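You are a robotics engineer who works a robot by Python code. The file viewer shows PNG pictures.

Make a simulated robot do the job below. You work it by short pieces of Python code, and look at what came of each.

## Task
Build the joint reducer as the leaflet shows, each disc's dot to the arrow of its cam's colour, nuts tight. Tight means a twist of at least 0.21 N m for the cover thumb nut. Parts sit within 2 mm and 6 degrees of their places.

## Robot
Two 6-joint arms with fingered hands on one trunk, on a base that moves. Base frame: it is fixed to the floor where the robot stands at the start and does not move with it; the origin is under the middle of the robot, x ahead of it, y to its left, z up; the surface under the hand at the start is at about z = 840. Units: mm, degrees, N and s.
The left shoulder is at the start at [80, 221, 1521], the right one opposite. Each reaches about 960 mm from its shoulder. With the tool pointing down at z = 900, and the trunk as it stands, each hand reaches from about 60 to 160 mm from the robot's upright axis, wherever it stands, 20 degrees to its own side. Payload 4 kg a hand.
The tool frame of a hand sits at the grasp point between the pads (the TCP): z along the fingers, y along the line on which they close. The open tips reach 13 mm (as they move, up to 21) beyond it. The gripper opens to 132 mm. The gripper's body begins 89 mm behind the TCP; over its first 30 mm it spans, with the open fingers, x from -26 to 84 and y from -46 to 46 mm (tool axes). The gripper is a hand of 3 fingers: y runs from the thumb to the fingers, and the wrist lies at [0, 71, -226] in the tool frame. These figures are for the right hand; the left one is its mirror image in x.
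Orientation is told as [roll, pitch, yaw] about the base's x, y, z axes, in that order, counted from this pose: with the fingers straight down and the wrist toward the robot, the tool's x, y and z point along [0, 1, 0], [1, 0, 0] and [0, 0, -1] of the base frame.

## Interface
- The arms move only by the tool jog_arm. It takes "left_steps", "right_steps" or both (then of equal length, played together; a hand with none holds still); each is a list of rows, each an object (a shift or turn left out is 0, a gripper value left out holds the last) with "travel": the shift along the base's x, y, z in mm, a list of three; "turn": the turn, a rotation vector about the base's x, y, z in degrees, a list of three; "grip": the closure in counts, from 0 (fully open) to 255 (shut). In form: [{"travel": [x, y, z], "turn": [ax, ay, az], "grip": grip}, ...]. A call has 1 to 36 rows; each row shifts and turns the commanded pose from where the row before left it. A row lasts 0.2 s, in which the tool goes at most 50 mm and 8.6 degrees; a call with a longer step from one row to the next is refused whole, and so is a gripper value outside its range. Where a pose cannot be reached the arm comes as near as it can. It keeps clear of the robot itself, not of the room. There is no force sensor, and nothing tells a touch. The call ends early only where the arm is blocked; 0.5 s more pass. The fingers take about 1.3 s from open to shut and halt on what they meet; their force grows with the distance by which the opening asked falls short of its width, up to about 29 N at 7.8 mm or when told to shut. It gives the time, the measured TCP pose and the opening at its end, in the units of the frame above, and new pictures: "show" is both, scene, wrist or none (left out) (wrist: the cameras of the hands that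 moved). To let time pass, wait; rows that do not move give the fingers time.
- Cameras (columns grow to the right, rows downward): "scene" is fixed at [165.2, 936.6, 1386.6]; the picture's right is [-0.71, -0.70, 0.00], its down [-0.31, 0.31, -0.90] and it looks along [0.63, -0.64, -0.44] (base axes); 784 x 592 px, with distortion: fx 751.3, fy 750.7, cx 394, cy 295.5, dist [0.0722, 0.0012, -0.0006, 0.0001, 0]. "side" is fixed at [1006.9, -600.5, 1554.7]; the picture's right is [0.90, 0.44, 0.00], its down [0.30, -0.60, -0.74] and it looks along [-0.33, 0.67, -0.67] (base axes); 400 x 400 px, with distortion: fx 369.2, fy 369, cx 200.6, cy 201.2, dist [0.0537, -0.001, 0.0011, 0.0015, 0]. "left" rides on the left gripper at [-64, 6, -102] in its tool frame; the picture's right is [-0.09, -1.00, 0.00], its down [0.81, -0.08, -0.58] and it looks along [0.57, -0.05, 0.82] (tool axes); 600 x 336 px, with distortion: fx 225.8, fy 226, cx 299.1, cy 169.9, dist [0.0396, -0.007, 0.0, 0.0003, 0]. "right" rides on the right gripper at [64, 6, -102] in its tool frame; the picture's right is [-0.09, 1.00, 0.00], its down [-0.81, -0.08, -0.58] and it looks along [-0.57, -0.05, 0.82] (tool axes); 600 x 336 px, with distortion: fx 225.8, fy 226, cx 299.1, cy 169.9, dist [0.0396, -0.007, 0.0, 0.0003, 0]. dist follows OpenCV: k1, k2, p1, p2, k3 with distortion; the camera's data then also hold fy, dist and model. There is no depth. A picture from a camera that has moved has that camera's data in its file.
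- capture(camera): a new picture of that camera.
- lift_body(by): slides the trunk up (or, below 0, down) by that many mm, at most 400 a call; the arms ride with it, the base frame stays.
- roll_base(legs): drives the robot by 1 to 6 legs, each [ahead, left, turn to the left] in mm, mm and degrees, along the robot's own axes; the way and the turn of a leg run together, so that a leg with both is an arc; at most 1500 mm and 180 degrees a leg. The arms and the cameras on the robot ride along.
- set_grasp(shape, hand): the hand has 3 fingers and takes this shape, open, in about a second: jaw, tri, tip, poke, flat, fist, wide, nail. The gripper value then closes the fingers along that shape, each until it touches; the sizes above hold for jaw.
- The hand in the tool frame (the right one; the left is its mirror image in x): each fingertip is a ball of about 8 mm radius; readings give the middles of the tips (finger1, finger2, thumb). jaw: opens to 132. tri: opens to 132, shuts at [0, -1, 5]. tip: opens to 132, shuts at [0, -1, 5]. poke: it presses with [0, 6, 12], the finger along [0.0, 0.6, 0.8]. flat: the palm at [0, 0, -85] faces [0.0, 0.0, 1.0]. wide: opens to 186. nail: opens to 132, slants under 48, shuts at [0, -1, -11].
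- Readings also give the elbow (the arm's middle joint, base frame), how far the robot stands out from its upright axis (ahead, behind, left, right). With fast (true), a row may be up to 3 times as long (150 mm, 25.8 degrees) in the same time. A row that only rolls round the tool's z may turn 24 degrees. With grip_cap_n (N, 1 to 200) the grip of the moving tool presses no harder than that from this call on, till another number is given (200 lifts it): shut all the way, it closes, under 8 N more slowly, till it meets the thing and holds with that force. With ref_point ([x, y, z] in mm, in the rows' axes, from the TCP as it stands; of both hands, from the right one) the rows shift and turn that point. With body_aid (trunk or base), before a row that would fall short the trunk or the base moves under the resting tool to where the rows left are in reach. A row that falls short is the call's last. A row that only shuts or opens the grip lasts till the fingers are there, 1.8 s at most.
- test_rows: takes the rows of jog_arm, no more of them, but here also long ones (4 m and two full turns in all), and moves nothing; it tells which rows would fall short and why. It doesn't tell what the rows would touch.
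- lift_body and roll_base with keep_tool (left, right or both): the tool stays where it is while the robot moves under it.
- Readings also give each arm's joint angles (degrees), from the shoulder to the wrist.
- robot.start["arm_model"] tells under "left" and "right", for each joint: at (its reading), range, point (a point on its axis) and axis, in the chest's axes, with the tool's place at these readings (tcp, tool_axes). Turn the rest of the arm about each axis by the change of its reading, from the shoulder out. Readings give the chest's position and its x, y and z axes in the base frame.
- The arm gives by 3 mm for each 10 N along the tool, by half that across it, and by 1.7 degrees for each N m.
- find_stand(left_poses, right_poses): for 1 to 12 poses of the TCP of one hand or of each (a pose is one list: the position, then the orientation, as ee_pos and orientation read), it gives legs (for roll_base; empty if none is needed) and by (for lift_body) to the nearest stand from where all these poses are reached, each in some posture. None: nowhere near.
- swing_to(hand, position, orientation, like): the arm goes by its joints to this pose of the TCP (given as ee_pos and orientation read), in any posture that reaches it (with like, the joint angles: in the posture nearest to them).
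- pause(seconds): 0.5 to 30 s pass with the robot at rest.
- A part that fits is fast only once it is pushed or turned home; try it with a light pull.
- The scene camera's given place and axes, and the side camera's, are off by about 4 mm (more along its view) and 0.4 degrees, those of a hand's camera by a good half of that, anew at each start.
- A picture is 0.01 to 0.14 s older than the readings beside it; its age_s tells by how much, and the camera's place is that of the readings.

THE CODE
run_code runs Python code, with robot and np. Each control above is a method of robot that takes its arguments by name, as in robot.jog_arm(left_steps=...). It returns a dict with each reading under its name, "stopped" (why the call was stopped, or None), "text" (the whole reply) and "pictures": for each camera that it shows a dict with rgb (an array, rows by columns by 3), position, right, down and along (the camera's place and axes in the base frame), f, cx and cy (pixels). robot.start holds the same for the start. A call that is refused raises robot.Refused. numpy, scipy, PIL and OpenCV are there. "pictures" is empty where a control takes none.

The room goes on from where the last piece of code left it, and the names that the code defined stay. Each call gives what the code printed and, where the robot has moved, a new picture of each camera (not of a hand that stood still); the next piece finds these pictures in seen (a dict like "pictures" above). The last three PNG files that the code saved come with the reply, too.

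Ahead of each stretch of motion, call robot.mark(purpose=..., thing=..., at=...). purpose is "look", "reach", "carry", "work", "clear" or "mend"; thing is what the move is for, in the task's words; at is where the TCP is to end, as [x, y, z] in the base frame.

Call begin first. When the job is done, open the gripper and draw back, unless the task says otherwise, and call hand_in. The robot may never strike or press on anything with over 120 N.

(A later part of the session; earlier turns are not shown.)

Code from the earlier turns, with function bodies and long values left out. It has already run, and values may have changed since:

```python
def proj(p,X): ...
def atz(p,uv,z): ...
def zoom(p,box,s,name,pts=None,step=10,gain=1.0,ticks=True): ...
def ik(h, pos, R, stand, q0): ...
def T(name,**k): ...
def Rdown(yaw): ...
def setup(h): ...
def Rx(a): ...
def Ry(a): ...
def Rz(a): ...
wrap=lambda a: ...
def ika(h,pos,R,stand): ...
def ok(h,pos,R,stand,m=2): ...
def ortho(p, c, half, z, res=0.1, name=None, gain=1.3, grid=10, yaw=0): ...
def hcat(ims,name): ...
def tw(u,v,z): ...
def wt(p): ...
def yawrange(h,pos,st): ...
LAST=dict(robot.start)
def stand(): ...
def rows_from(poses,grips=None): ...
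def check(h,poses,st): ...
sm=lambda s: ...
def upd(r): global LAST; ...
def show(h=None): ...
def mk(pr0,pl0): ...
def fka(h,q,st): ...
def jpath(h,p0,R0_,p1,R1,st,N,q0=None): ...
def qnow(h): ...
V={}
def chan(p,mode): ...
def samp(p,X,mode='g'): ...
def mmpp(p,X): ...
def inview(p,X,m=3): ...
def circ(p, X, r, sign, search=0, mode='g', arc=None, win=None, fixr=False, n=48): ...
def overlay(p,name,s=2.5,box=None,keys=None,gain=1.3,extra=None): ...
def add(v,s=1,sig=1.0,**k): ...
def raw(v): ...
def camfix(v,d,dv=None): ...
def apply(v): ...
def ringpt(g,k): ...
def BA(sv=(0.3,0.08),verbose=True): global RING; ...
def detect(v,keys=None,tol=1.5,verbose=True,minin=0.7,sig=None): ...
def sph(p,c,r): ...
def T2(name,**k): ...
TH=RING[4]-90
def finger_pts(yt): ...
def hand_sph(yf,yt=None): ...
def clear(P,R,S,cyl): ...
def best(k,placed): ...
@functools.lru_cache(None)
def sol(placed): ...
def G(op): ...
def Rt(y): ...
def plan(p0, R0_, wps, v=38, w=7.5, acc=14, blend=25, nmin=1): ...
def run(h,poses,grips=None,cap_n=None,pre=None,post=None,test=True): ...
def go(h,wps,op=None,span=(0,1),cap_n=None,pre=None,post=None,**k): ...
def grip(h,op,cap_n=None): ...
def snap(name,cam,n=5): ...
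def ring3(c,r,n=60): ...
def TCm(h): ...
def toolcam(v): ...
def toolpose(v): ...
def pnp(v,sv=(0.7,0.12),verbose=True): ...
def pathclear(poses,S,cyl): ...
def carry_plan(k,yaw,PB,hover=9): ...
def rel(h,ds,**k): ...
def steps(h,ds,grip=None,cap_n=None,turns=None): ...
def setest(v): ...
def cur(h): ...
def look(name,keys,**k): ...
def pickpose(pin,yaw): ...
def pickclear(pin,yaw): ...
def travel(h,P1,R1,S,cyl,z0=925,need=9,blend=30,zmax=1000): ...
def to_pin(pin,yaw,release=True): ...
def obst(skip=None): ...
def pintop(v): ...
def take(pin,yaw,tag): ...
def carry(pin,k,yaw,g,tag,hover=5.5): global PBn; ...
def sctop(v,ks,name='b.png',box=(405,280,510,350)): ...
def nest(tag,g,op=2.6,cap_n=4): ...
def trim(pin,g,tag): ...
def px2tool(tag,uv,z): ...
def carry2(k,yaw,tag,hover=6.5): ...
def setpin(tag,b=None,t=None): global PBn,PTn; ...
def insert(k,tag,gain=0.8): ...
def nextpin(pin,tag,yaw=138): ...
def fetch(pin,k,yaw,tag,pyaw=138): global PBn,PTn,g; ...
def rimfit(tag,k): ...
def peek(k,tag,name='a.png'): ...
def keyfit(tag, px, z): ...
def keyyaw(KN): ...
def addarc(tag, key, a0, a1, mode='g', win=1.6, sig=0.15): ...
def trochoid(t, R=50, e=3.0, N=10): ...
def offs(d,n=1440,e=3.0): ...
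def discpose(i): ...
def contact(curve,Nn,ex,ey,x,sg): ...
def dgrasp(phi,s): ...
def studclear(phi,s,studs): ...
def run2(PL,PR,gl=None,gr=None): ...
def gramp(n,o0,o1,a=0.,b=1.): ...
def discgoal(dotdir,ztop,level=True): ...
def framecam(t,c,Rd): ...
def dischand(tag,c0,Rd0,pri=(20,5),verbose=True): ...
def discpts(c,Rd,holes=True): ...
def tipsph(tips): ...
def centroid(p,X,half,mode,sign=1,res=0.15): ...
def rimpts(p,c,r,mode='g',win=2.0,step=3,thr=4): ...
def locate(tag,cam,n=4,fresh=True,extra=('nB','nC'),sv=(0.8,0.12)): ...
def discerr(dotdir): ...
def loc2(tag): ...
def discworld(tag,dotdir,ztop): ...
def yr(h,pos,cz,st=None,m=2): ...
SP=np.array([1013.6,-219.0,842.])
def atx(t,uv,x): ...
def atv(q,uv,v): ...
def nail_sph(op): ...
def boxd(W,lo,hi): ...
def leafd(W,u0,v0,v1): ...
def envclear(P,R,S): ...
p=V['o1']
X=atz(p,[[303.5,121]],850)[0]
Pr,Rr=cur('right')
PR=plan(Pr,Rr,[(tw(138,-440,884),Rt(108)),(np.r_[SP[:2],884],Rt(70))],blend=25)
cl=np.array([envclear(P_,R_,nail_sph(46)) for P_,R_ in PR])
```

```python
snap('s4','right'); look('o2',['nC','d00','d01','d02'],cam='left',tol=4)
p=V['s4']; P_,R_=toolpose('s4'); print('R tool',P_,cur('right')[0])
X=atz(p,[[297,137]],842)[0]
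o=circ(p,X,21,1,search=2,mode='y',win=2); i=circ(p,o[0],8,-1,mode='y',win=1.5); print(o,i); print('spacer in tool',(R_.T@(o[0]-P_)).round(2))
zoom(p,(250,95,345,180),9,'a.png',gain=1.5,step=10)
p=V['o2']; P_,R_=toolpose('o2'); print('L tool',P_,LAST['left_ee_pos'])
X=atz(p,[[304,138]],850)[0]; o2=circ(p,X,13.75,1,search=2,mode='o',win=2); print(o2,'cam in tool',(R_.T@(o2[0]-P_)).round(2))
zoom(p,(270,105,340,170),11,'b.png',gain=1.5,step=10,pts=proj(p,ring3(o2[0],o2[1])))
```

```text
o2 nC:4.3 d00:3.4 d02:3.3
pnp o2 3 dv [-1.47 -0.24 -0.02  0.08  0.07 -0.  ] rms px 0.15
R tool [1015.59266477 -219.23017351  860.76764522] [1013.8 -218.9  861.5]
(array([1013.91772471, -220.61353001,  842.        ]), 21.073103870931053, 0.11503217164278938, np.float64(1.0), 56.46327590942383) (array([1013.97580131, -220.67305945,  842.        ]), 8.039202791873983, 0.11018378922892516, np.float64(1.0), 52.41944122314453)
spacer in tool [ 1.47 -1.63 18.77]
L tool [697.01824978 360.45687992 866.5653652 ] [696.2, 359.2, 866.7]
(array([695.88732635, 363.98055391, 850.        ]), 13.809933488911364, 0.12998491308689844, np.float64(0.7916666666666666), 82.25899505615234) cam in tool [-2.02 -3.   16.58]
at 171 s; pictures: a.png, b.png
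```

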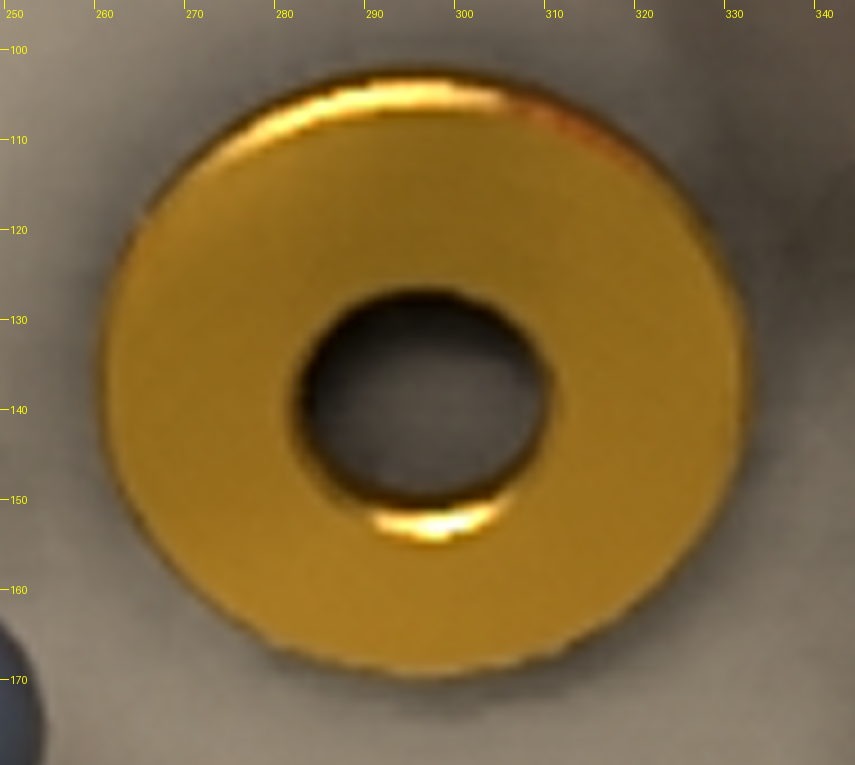

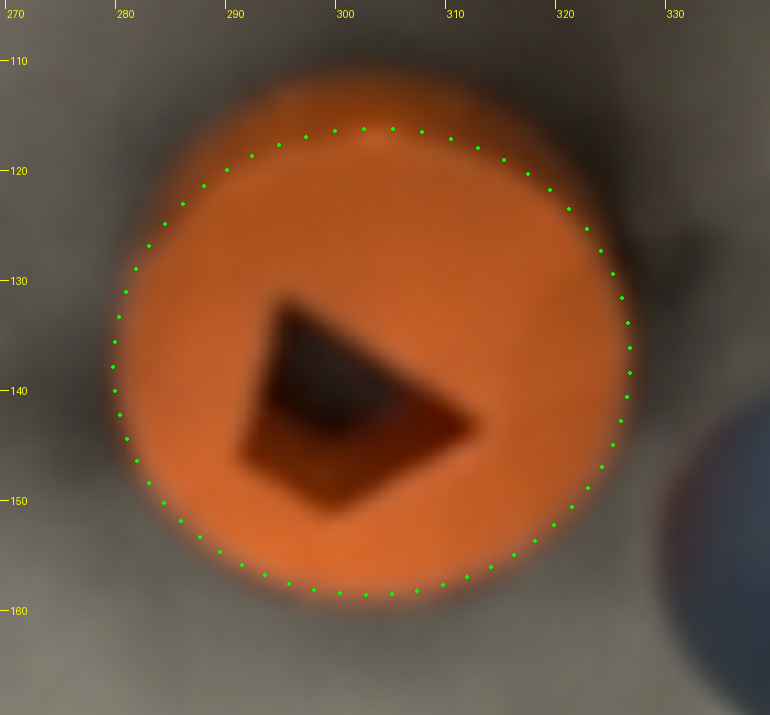

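```python
PR_,RR_=toolpose('s4'); PL_,RL_=toolpose('o2')
dr=RR_@np.array([1.47,-1.63,0])*0.85; dl=RL_@np.array([-2.0,-4.2,0])*0.9; dr[2]=0; dl[2]=0
rr=[{'travel':list(map(float,d))} for d in (dr*0.6+[0,0,-7],dr*0.4+[0,0,-9],[0,0,-6],[0,0,-3.3])]
rl=[{'travel':list(map(float,d))} for d in (dl*0.6+[0,0,-1.5],dl*0.4+[0,0,-4],[0,0,-4.5],[0,0,-2.6])]
print(robot.test_rows(left_steps=rl,right_steps=rr)['text'])
robot.mark(purpose='reach',thing='brass spacer and orange cam',at=[float(SP[0]),float(SP[1]-1.5),836.])
upd(robot.jog_arm(left_steps=rl,right_steps=rr)); show()
snap('s5','right'); snap('o3','left')
zoom(V['s5'],(180,90,440,240),4.5,'a.png',gain=1.6,step=10)
zoom(V['o3'],(200,90,400,210),5,'b.png',gain=1.5,step=10)
print(toolpose('s5')[0],toolpose('o3')[0])
t=toolcam('s5')
for z in (-4,-5,-6,-7):
    X=atz(t,[[299,162]],z)[0]; print(z,circ(t,X,21,1,search=3,mode='y',win=2))
```

```text
every row is in reach
left fingertips at the last pose, as now bent (base frame): [[678.0, 344.0, 848.0], [701.0, 337.0, 848.0], [704.0, 390.0, 849.0]]
right fingertips at the last pose, as now bent (base frame): [[1004.0, -189.0, 847.0], [1027.0, -192.0, 847.0], [1008.0, -252.0, 848.0]]
left [695.5, 364.6, 854.5] [-0.2, 0.2, -107.0] open 33.8 [[-12.2, 25.1, 5.6], [12.2, 25.4, 5.9], [0.4, -26.2, 4.4]] [-19.9, -9.8, 0.0, 99.0, -39.7, -82.7, -97.8]
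right [1012.2, -220.4, 836.9] [0.0, 0.2, 83.3] open 45.1 [[11.5, 30.3, -10.7], [-11.7, 29.9, -10.9], [0.5, -30.7, -12.7]] [19.1, 34.9, 0.0, 35.8, -41.6, -76.0, -76.2]
t 172.1 stop None base [336.0, 94.4, 13.6] chest [338.3, 96.3, 1499.3]
[1013.25003244 -222.76646065  837.24440967] [695.82377005 365.5916884  854.94958277]
-4 (array([-0.8234582 ,  0.90213341, -4.        ]), 21.312082465434408, 0.13149857466788525, np.float64(0.9791666666666666), 52.89375686645508)
-5 (array([-0.16555523,  0.94442666, -5.        ]), 21.088013353136667, 0.13027622591871177, np.float64(0.9791666666666666), 52.98126983642578)
-6 (array([ 0.49321939,  0.98359331, -6.        ]), 20.865631358378838, 0.1296395747676493, np.float64(0.9791666666666666), 53.02684783935547)
-7 (array([ 1.15245109,  1.02551074, -7.        ]), 20.640594521630494, 0.12779012963802838, np.float64(0.9791666666666666), 53.122100830078125)
at 172 s; pictures: scene, right, left, side, a.png, b.png
```

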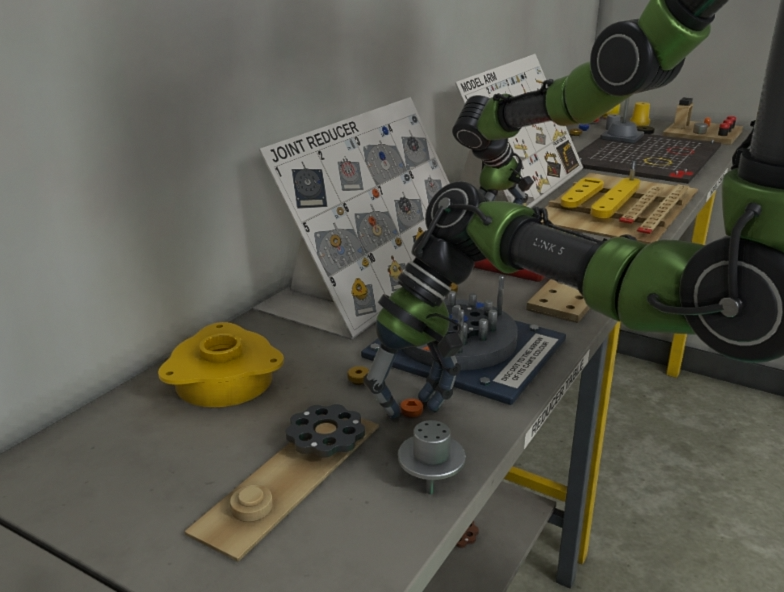

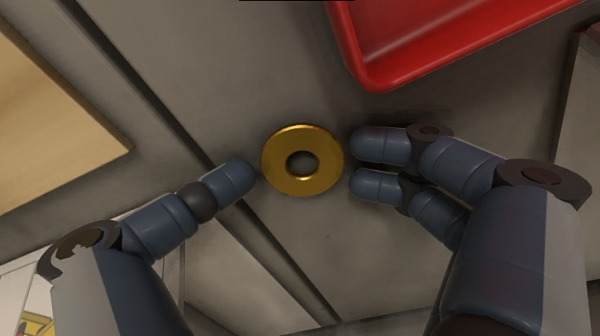

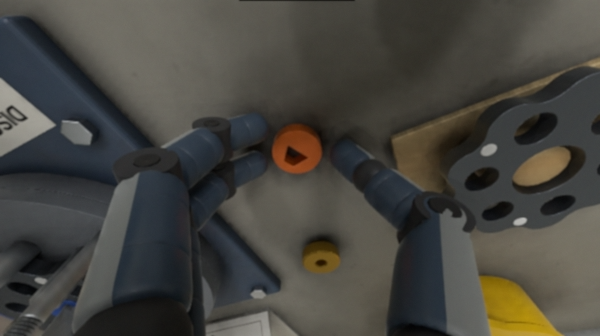

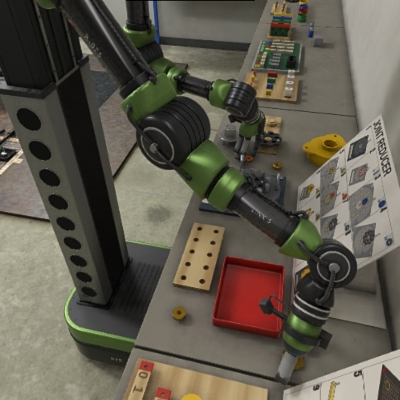

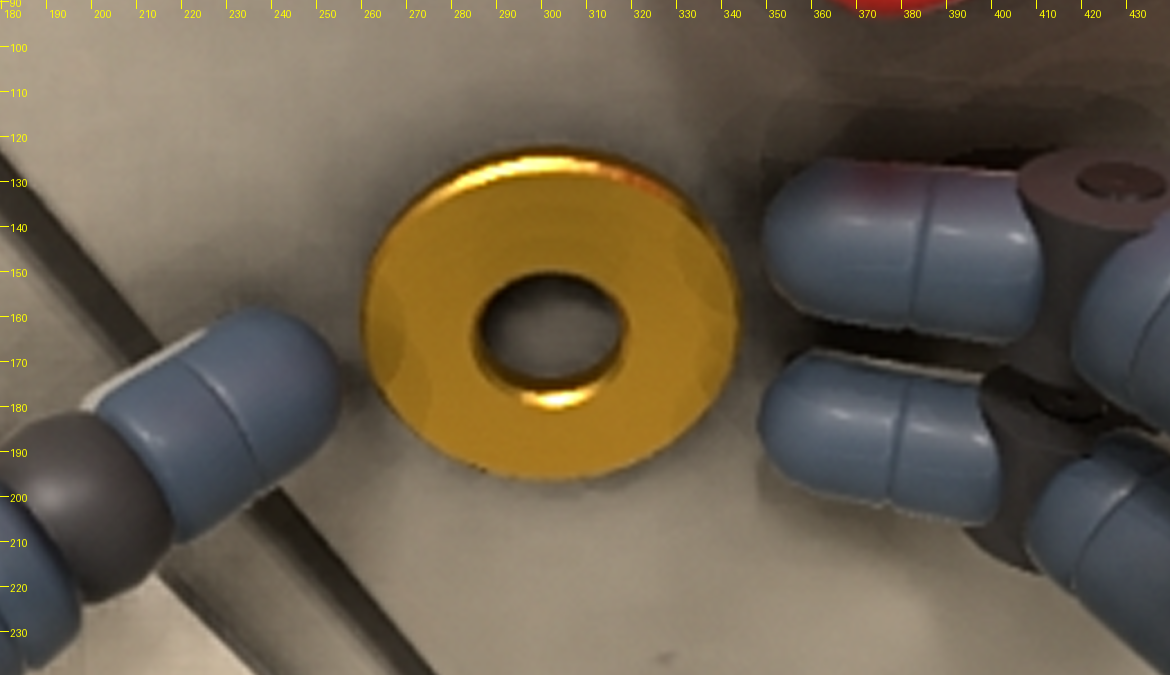

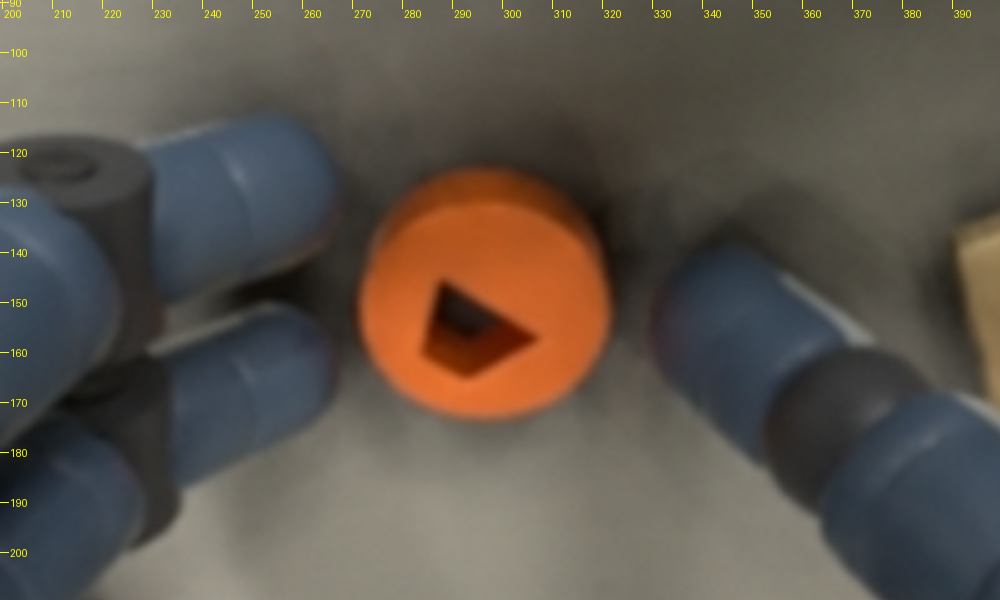

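```python
robot.mark(purpose='reach',thing='brass spacer and orange cam',at=[1013.,-221.,836.])
upd(robot.jog_arm(right_steps=[{'travel':[0,0,-0.8]},{'grip':255}],left_steps=[{'travel':[0,0,0]},{'grip':255}],grip_cap_n=5)); show()
snap('s6','right'); snap('o4','left')
zoom(V['s6'],(180,90,440,240),4.5,'a.png',gain=1.6,step=10)
zoom(V['o4'],(200,90,400,210),5,'b.png',gain=1.5,step=10)
t=toolcam('s6')
for z in (-5,-7,-9):
    X=atz(t,[[299,162]],z)[0]; print(z,circ(t,X,8,-1,search=4,mode='y',win=1.5))
```

```text
left [695.7, 364.5, 854.2] [-0.2, 0.2, -107.0] open 22.1 [[-11.9, 16.7, 5.1], [11.8, 19.5, 5.1], [0.2, -18.5, 4.3]] [-19.9, -9.8, 0.0, 99.0, -39.7, -82.6, -97.8]
right [1012.7, -220.3, 836.6] [0.0, 0.1, 83.3] open 34.2 [[11.9, 24.3, -12.1], [-11.9, 23.7, -12.7], [0.6, -25.5, -12.7]] [19.1, 34.9, 0.0, 35.8, -41.5, -76.0, -76.3]
t 173.4 stop None base [336.1, 94.4, 13.6] chest [338.7, 96.2, 1499.2]
-5 (array([ 1.49148698e-03,  2.14618923e-01, -5.00000000e+00]), 8.083911713956468, 0.09484318013683235, np.float64(0.9791666666666666), 50.63671112060547)
-7 (array([ 1.31523649,  0.31320985, -7.        ]), 7.913642572839415, 0.09079251343652331, np.float64(0.9791666666666666), 51.08068084716797)
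-9 (array([ 2.6293159 ,  0.40752269, -9.        ]), 7.74072520376988, 0.08719887170561129, np.float64(0.9791666666666666), 51.35707092285156)
at 173 s; pictures: scene, right, left, side, a.png, b.png
```

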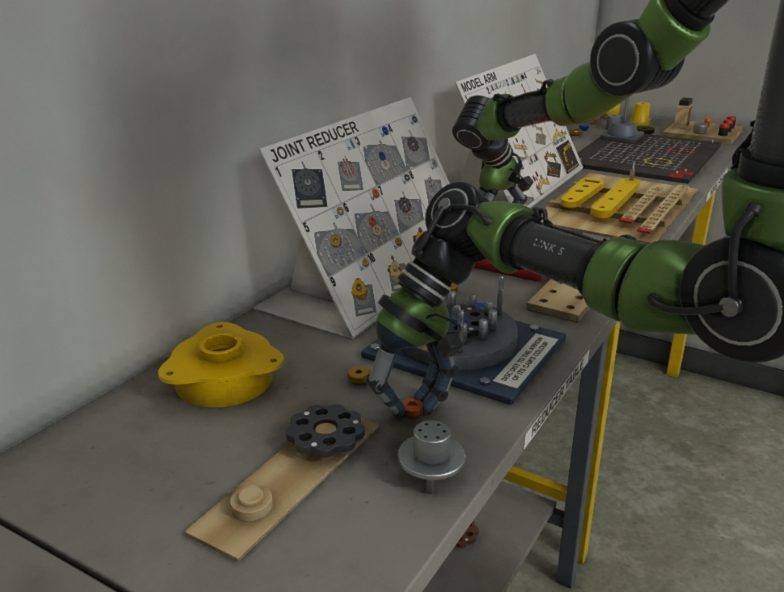

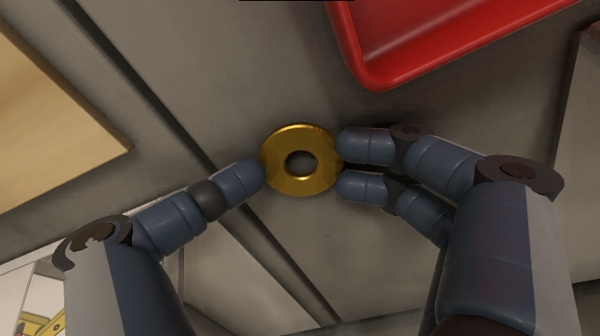

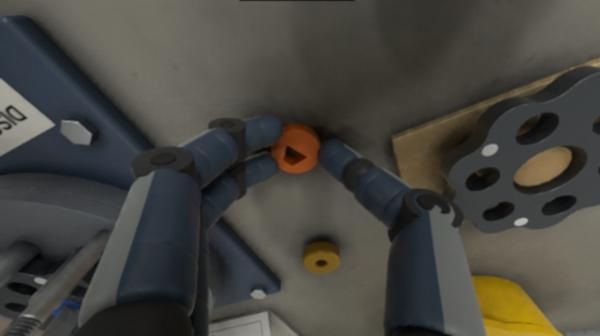

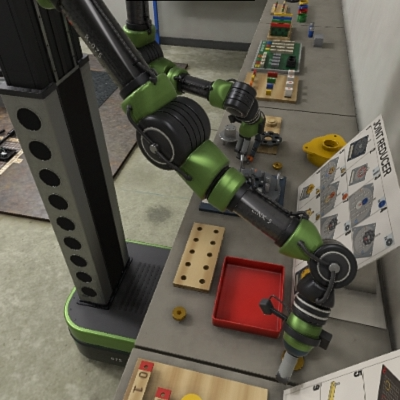

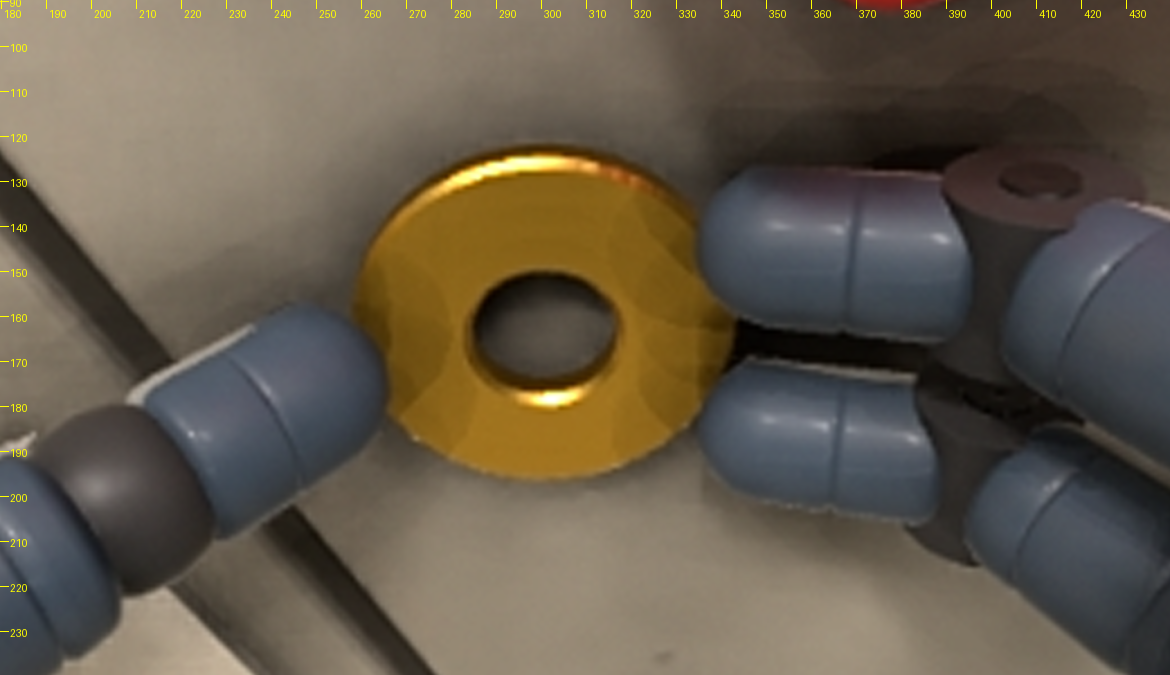

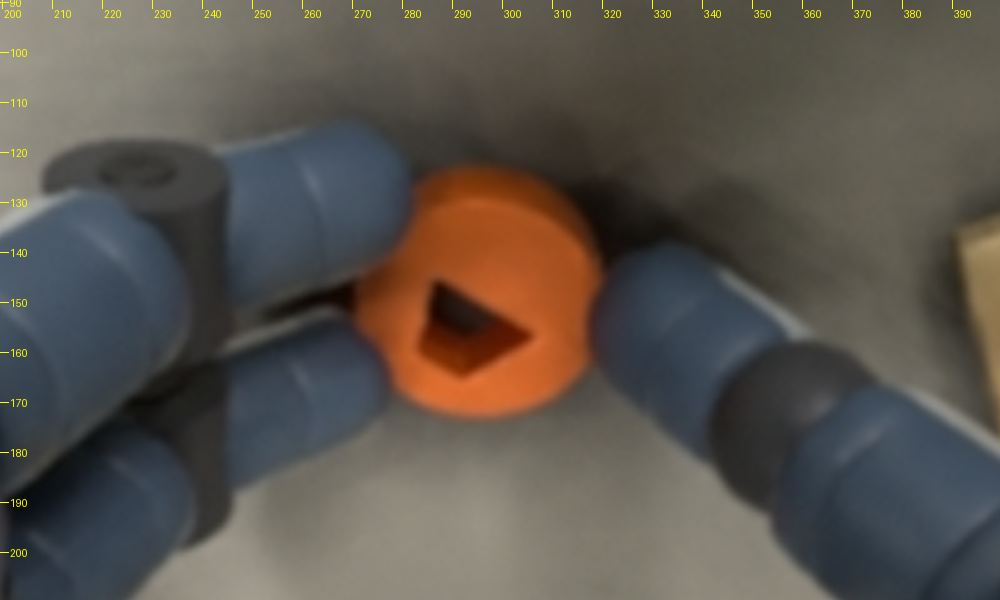

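```python
robot.mark(purpose='carry',thing='brass spacer',at=[1013.,-221.,882.])
rows=[{'travel':[0,0,d]} for d in (5,8,8,8,8,8)]
upd(robot.jog_arm(right_steps=rows,left_steps=rows)); show()
snap('s7','right'); snap('o5','left')
zoom(V['s7'],(180,90,440,240),4.5,'a.png',gain=1.6,step=10)
zoom(V['o5'],(200,90,400,210),5,'b.png',gain=1.5,step=10)
t=toolcam('s7')
for z in (-4,-5,-7):
    X=atz(t,[[299,162]],z)[0]; print(z,circ(t,X,8,-1,search=4,mode='y',win=1.5))
```

```text
left [697.3, 365.5, 898.9] [-0.3, 0.2, -107.0] open 20.6 [[-11.9, 16.7, 5.1], [11.8, 19.5, 5.1], [0.2, -18.5, 4.3]] [-19.8, -10.2, 0.0, 106.8, -39.3, -88.3, -102.5]
right [1011.4, -220.2, 879.4] [0.0, -0.1, 83.3] open 1.1 [[12.1, 8.0, -11.2], [-12.0, 7.5, -9.9], [0.9, -9.9, -12.1]] [19.1, 30.2, 0.0, 51.6, -40.0, -84.4, -83.6]
t 175.3 stop None base [336.0, 94.4, 13.6] chest [340.6, 96.7, 1497.5]
-4 (array([-3.62411879, -5.81908149, -4.        ]), 8.736312152922707, 0.13236996280915866, np.float64(0.3541666666666667), 1.3318288326263428)
-5 (array([-1.01237804, -6.77051033, -5.        ]), 8.26873534724754, 0.12026571622182566, np.float64(0.3333333333333333), 1.589083194732666)
-7 (array([ 0.39810868, -7.65862365, -7.        ]), 7.908741170567467, 0.12669494442588652, np.float64(0.3333333333333333), 2.9326324462890625)
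at 175 s; pictures: scene, right, left, side, a.png, b.png
```

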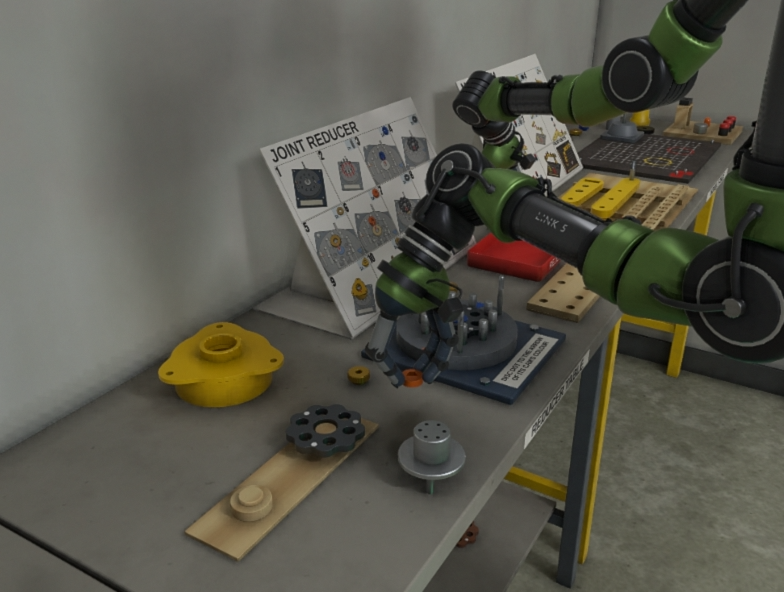

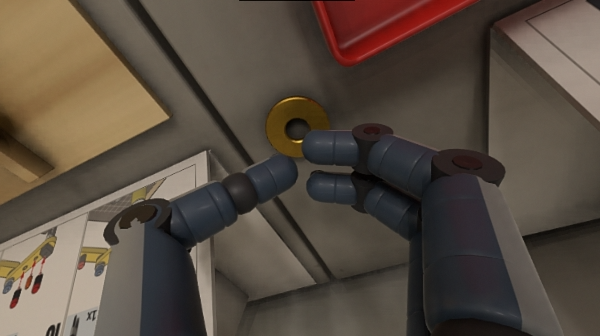

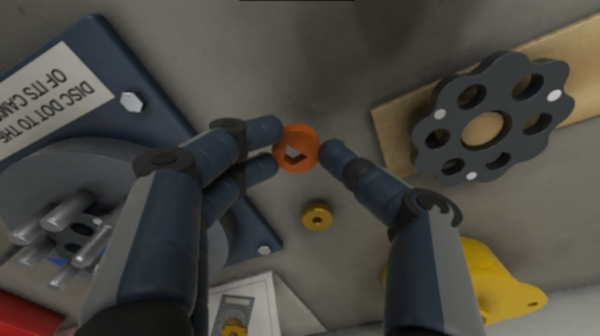

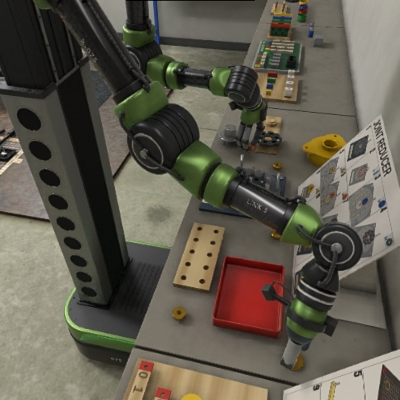

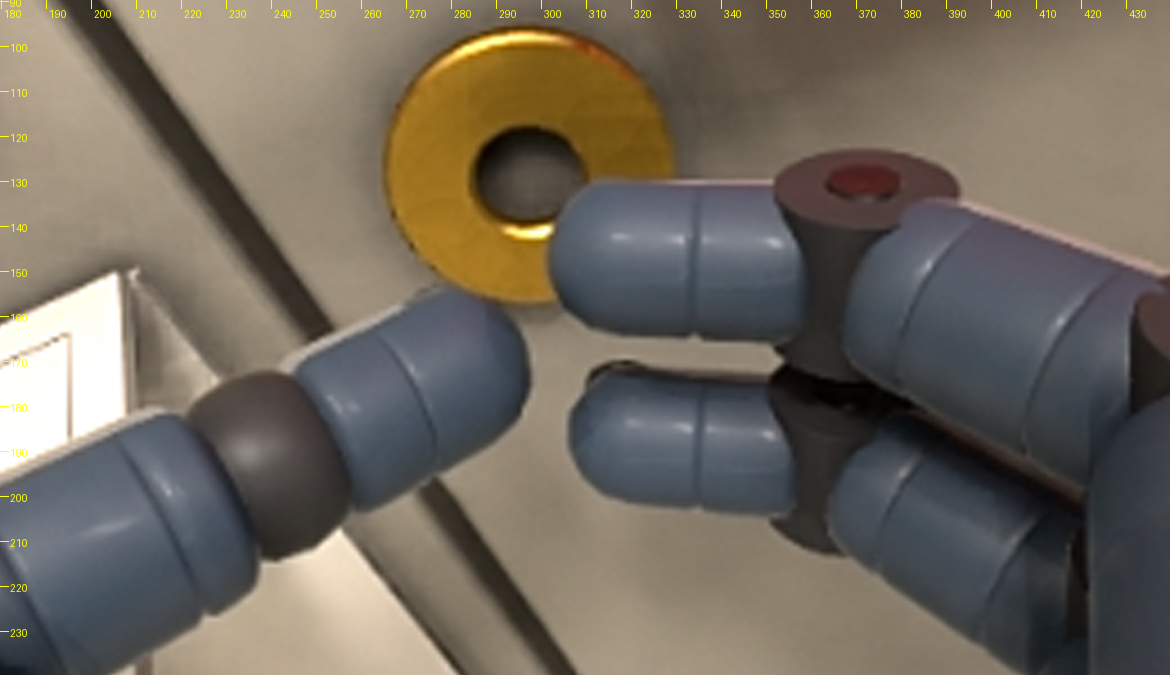

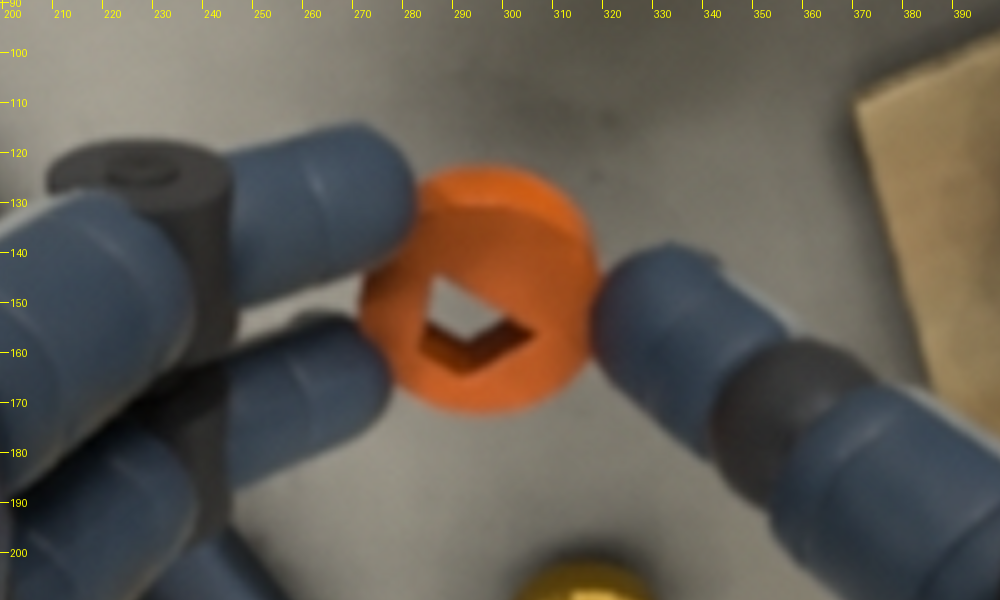

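```python
snap('s7','right',12)
a=zoom(V['s7'],(255,145,345,210),12,'a.png',gain=1.5,step=10)
b=zoom(V['s6'],(255,115,345,200),11,'b.png',gain=1.7,step=10)
c=zoom(V['o5'],(240,105,360,185),9,'c.png',gain=2.0,step=10)
print(LAST['right_fingertips'])
p=V['s6']; g=chan(p,'g')
print(np.c_[np.arange(118,132),p['f32'][118:132,301].round(0)]); print(np.c_[np.arange(146,154),p['f32'][146:154,301].round(0)]); print(np.c_[np.arange(172,185),p['f32'][172:185,301].round(0)]);print(np.c_[np.arange(192,200),p['f32'][192:200,301].round(0)])
print(robot.start['arm_model'].keys(), [k for k in robot.start.keys()])
```

```text
[[12.1, 8.0, -11.2], [-12.0, 7.5, -9.9], [0.9, -9.9, -12.1]]
[[118.  60.  54.  48.]
 [119.  57.  52.  45.]
 [120.  59.  53.  45.]
 [121.  60.  50.  39.]
 [122.  47.  32.  12.]
 [123.  51.  30.   0.]
 [124. 106.  73.  14.]
 [125. 217. 173.  90.]
 [126. 220. 174.  84.]
 [127. 156. 117.  41.]
 [128.  90.  60.   1.]
 [129.  85.  61.  11.]
 [130.  84.  61.  14.]
 [131.  84.  61.  15.]]
[[146.  85.  62.  16.]
 [147.  85.  62.  16.]
 [148.  85.  63.  20.]
 [149.  80.  62.  27.]
 [150.  42.  30.   8.]
 [151.  19.  13.   2.]
 [152.  19.  16.  10.]
 [153.  21.  18.  14.]]
[[172.  46.  41.  34.]
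 [173.  47.  39.  27.]
 [174.  39.  26.   8.]
 [175.  40.  23.   0.]
 [176.  65.  43.   0.]
 [177. 188. 162.  90.]
 [178. 253. 237. 153.]
 [179. 226. 199. 117.]
 [180. 127.  98.  29.]
 [181. 100.  70.  12.]
 [182. 101.  71.  18.]
 [183. 101.  72.  19.]
 [184. 101.  73.  20.]]
[[192. 102.  73.  20.]
 [193. 102.  73.  20.]
 [194. 101.  73.  23.]
 [195.  98.  74.  32.]
 [196.  85.  67.  39.]
 [197.  73.  62.  46.]
 [198.  72.  64.  53.]
 [199.  72.  65.  55.]]
dict_keys(['left', 'right']) ['stopped', 'text', 'time_s', 'left_ee_pos', 'left_orientation', 'left_opening', 'left_shape', 'left_fingertips', 'left_joint angles', 'left_elbow', 'right_ee_pos', 'right_orientation', 'right_opening', 'right_shape', 'right_fingertips', 'right_joint angles', 'right_elbow', 'trunk travel left (down, up)', 'robot x, y, heading', 'stands out', 'chest position', 'chest axes', 'pictures', 'arm_model']
at 175 s; pictures: a.png, b.png, c.png
```

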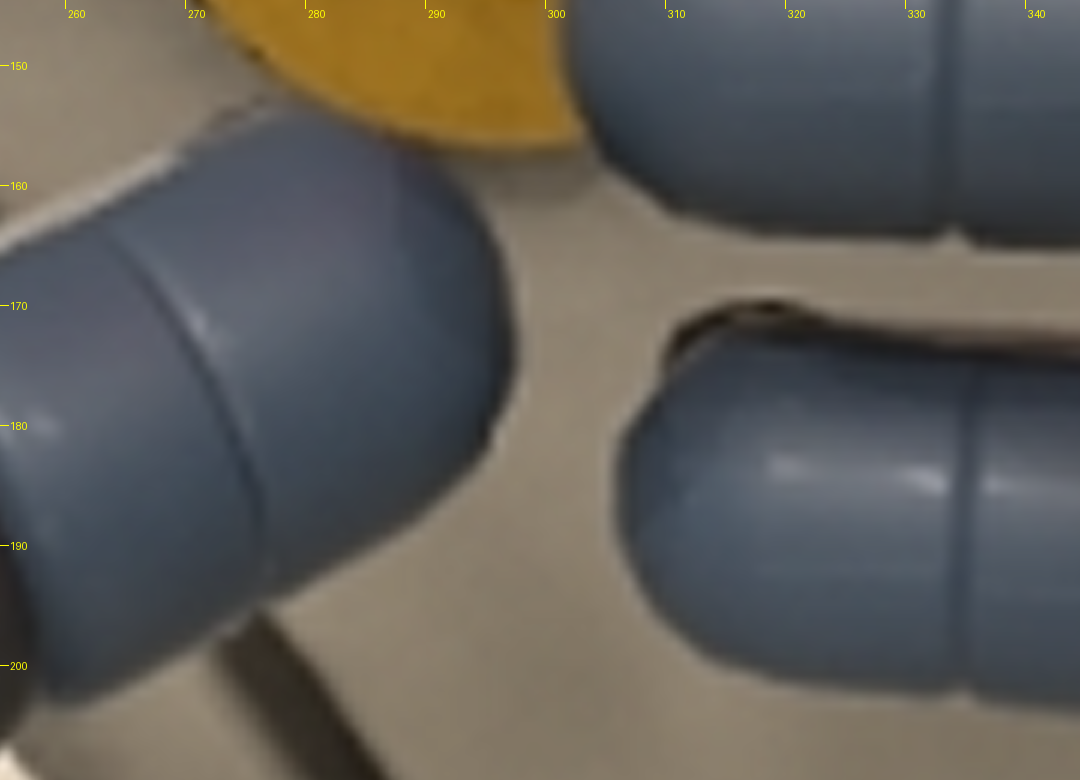

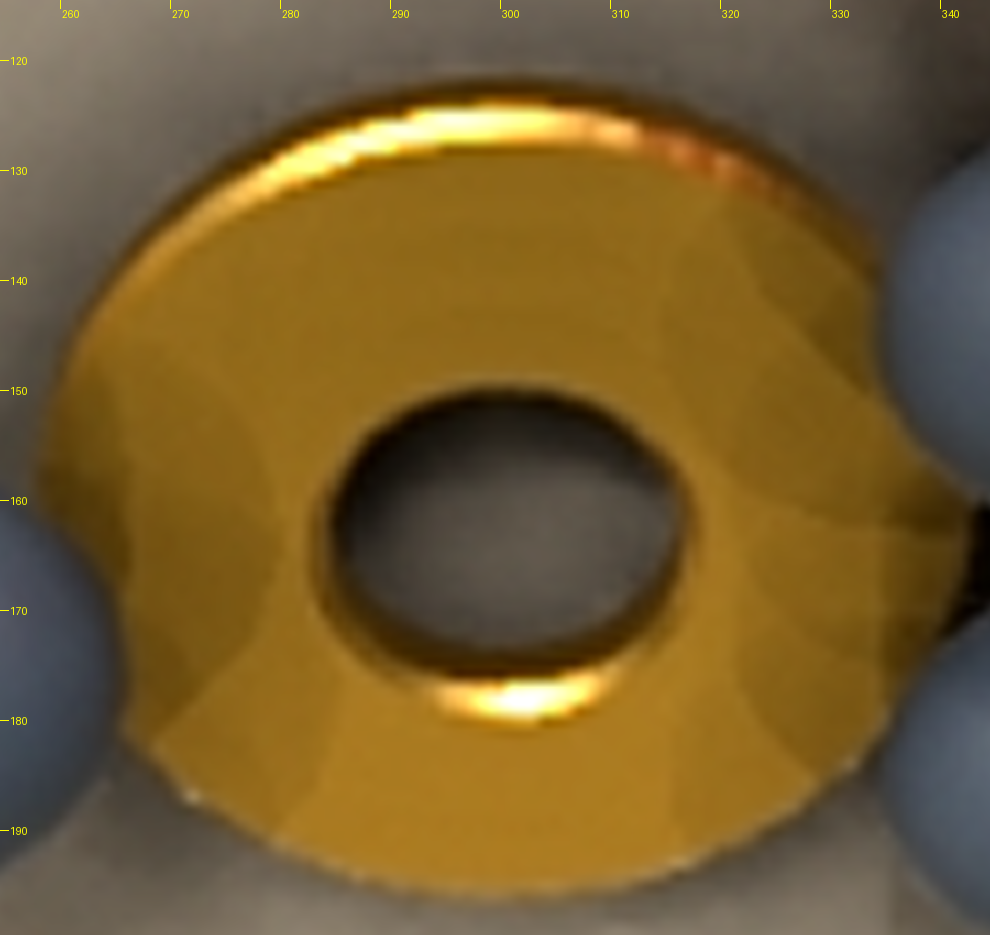

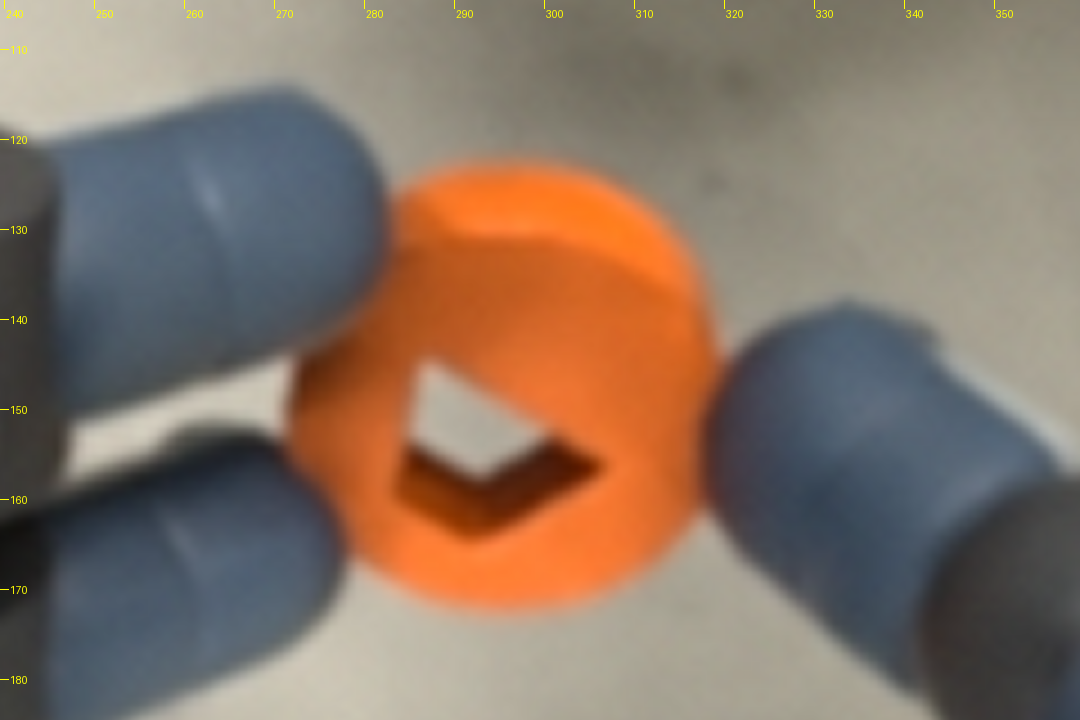

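```python
p=V['s7']; P_,R_=toolpose('s7'); print(P_,cur('right')[0])
X=atz(p,[[297,127]],844)[0]; o=circ(p,X,20.7,1,search=2,mode='y',win=2); print(o); ct=R_.T@(o[0]-P_); print('in tool',ct.round(2))
d=R_@np.array([ct[0]-1.0,ct[1]-0.2,0])*0.8; d[2]=0
zt=836.2-cur('right')[0][2]; print(d,zt)
robot.mark(purpose='mend',thing='brass spacer',at=[1012.6,-220.3,836.])
rows=[{'travel':[0,0,-3],'grip':int(G(44))},{'travel':list(map(float,d*0.5+[0,0,-7]))},{'travel':list(map(float,d*0.5+[0,0,-8]))},{'travel':[0,0,-8]},{'travel':[0,0,-7]},{'travel':[0,0,-6]},{'travel':[0,0,float(zt+39)]}]
upd(robot.jog_arm(right_steps=rows,grip_cap_n=11)); show('right')
snap('s8','right'); t=toolcam('s8')
for z in (-5,-7):
    X=atz(t,[[299,162]],z)[0]; print(z,circ(t,X,21,1,search=3,mode='y',win=2))
zoom(V['s8'],(180,90,440,240),4.5,'a.png',gain=1.6,step=10)
```

```text
[1013.51856797 -221.19768082  880.08889422] [1011.4 -220.2  879.4]
(array([1013.30479039, -222.45574294,  844.        ]), 20.87316393200527, 0.1629542718552627, np.float64(0.7708333333333334), 50.63438034057617)
in tool [ 0.07 -1.4  36.08]
[ 0.58836276 -1.36073831  0.        ] -43.19999999999993
right [1012.5, -222.5, 838.0] [-0.1, 0.0, 83.4] open 43.6 [[11.8, 30.2, -11.1], [-12.5, 30.7, -9.9], [0.0, -31.2, -12.9]] [19.3, 34.6, 0.0, 36.6, -41.4, -76.2, -76.7]
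t 177.2 stop None base [336.0, 94.4, 13.6] chest [338.7, 98.2, 1498.7]
-5 (array([ 0.42922156,  0.87598686, -5.        ]), 20.940571342148147, 0.13671452817339963, np.float64(1.0), 55.28363037109375)
-7 (array([ 1.73321268,  0.95967111, -7.        ]), 20.496403418624993, 0.13446945011990497, np.float64(1.0), 55.435523986816406)
at 177 s; pictures: scene, right, side, a.png
```

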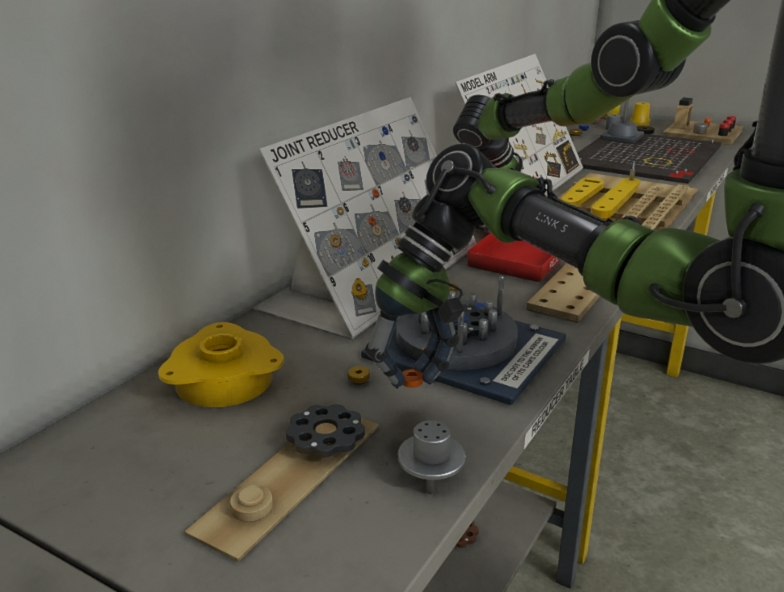

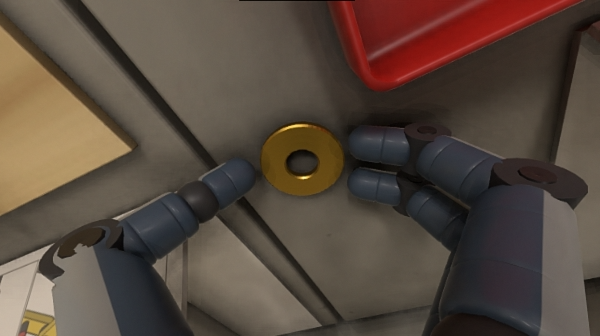

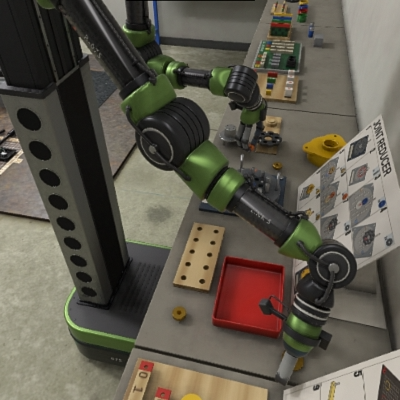

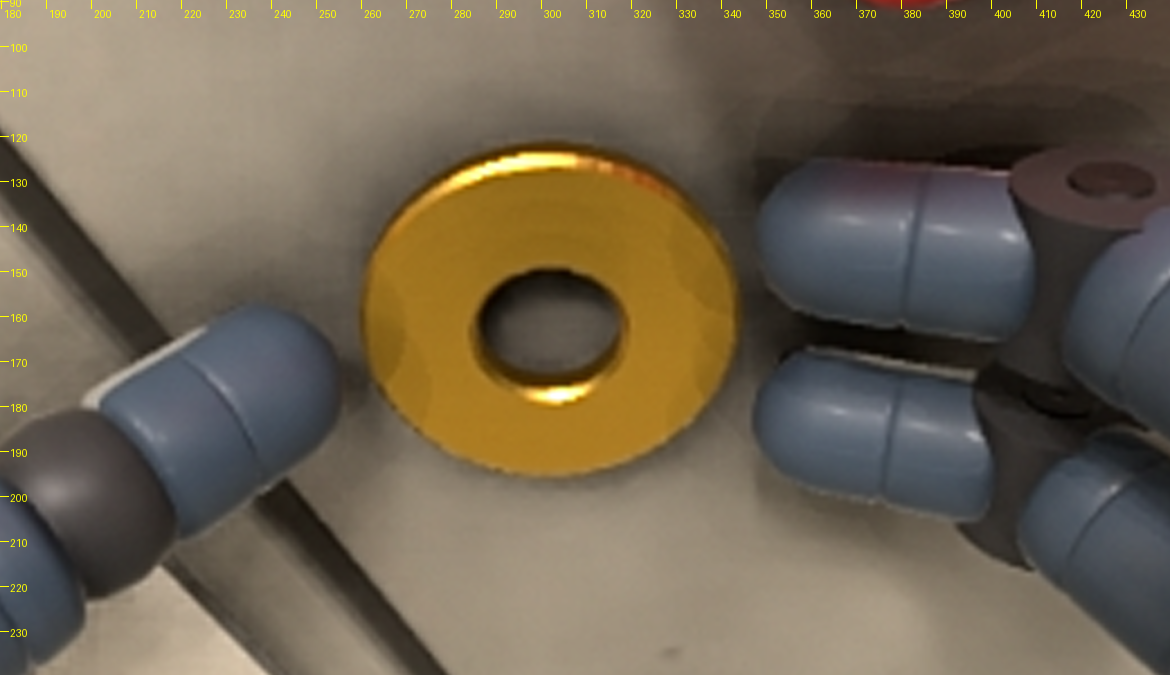

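```python
def spz(tag):
    t=toolcam(tag); X=atz(t,[[300,162]],-5)[0]; o=circ(t,X,8,-1,search=4,mode='y',win=1.5); o1=circ(t,o[0],21,1,mode='y',win=2)
    print(tag,'inner',o[0].round(2),round(o[1],3),'outer',o1[0].round(2),round(o1[1],3),o1[3],'z for R=21:',(97*21/o1[1]-102).round(2) if hasattr(o1[1],'round') else round(97*21/o1[1]-102,2)); return o,o1
for k in('s5','s6','s8'): spz(k)
steps('right',[[0,0,-2.5]]); show('right'); snap('s9','right'); spz('s9')
zoom(V['s9'],(180,90,440,240),4.5,'a.png',gain=1.6,step=10)
```

```text
s5 inner [-0.19  0.9  -5.  ] 8.107 outer [-0.17  0.94 -5.  ] 21.088 0.9791666666666666 z for R=21: -5.4
s6 inner [ 0.    0.21 -5.  ] 8.084 outer [ 0.04  0.23 -5.  ] 21.195 0.7916666666666666 z for R=21: -5.89
s8 inner [ 0.38  0.84 -5.  ] 8.039 outer [ 0.43  0.88 -5.  ] 20.94 1.0 z for R=21: -4.72
moved [ 0.   0.  -0.5] asked [ 0.   0.  -2.5] at [1012.5 -222.5  837.5] open 43.8 
right [1012.5, -222.5, 837.5] [-0.2, 0.2, 83.3] open 43.8 [[11.8, 30.2, -11.1], [-11.8, 30.0, -10.7], [0.2, -31.0, -12.9]] [19.2, 34.9, 0.0, 35.8, -41.7, -75.9, -76.2]
t 177.8 stop None base [336.0, 94.4, 13.6] chest [336.7, 98.0, 1498.4]
s9 inner [ 0.03  0.9  -5.  ] 8.095 outer [ 0.09  0.95 -5.  ] 21.052 1.0 z for R=21: -5.24
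at 178 s; pictures: scene, side, a.png
```

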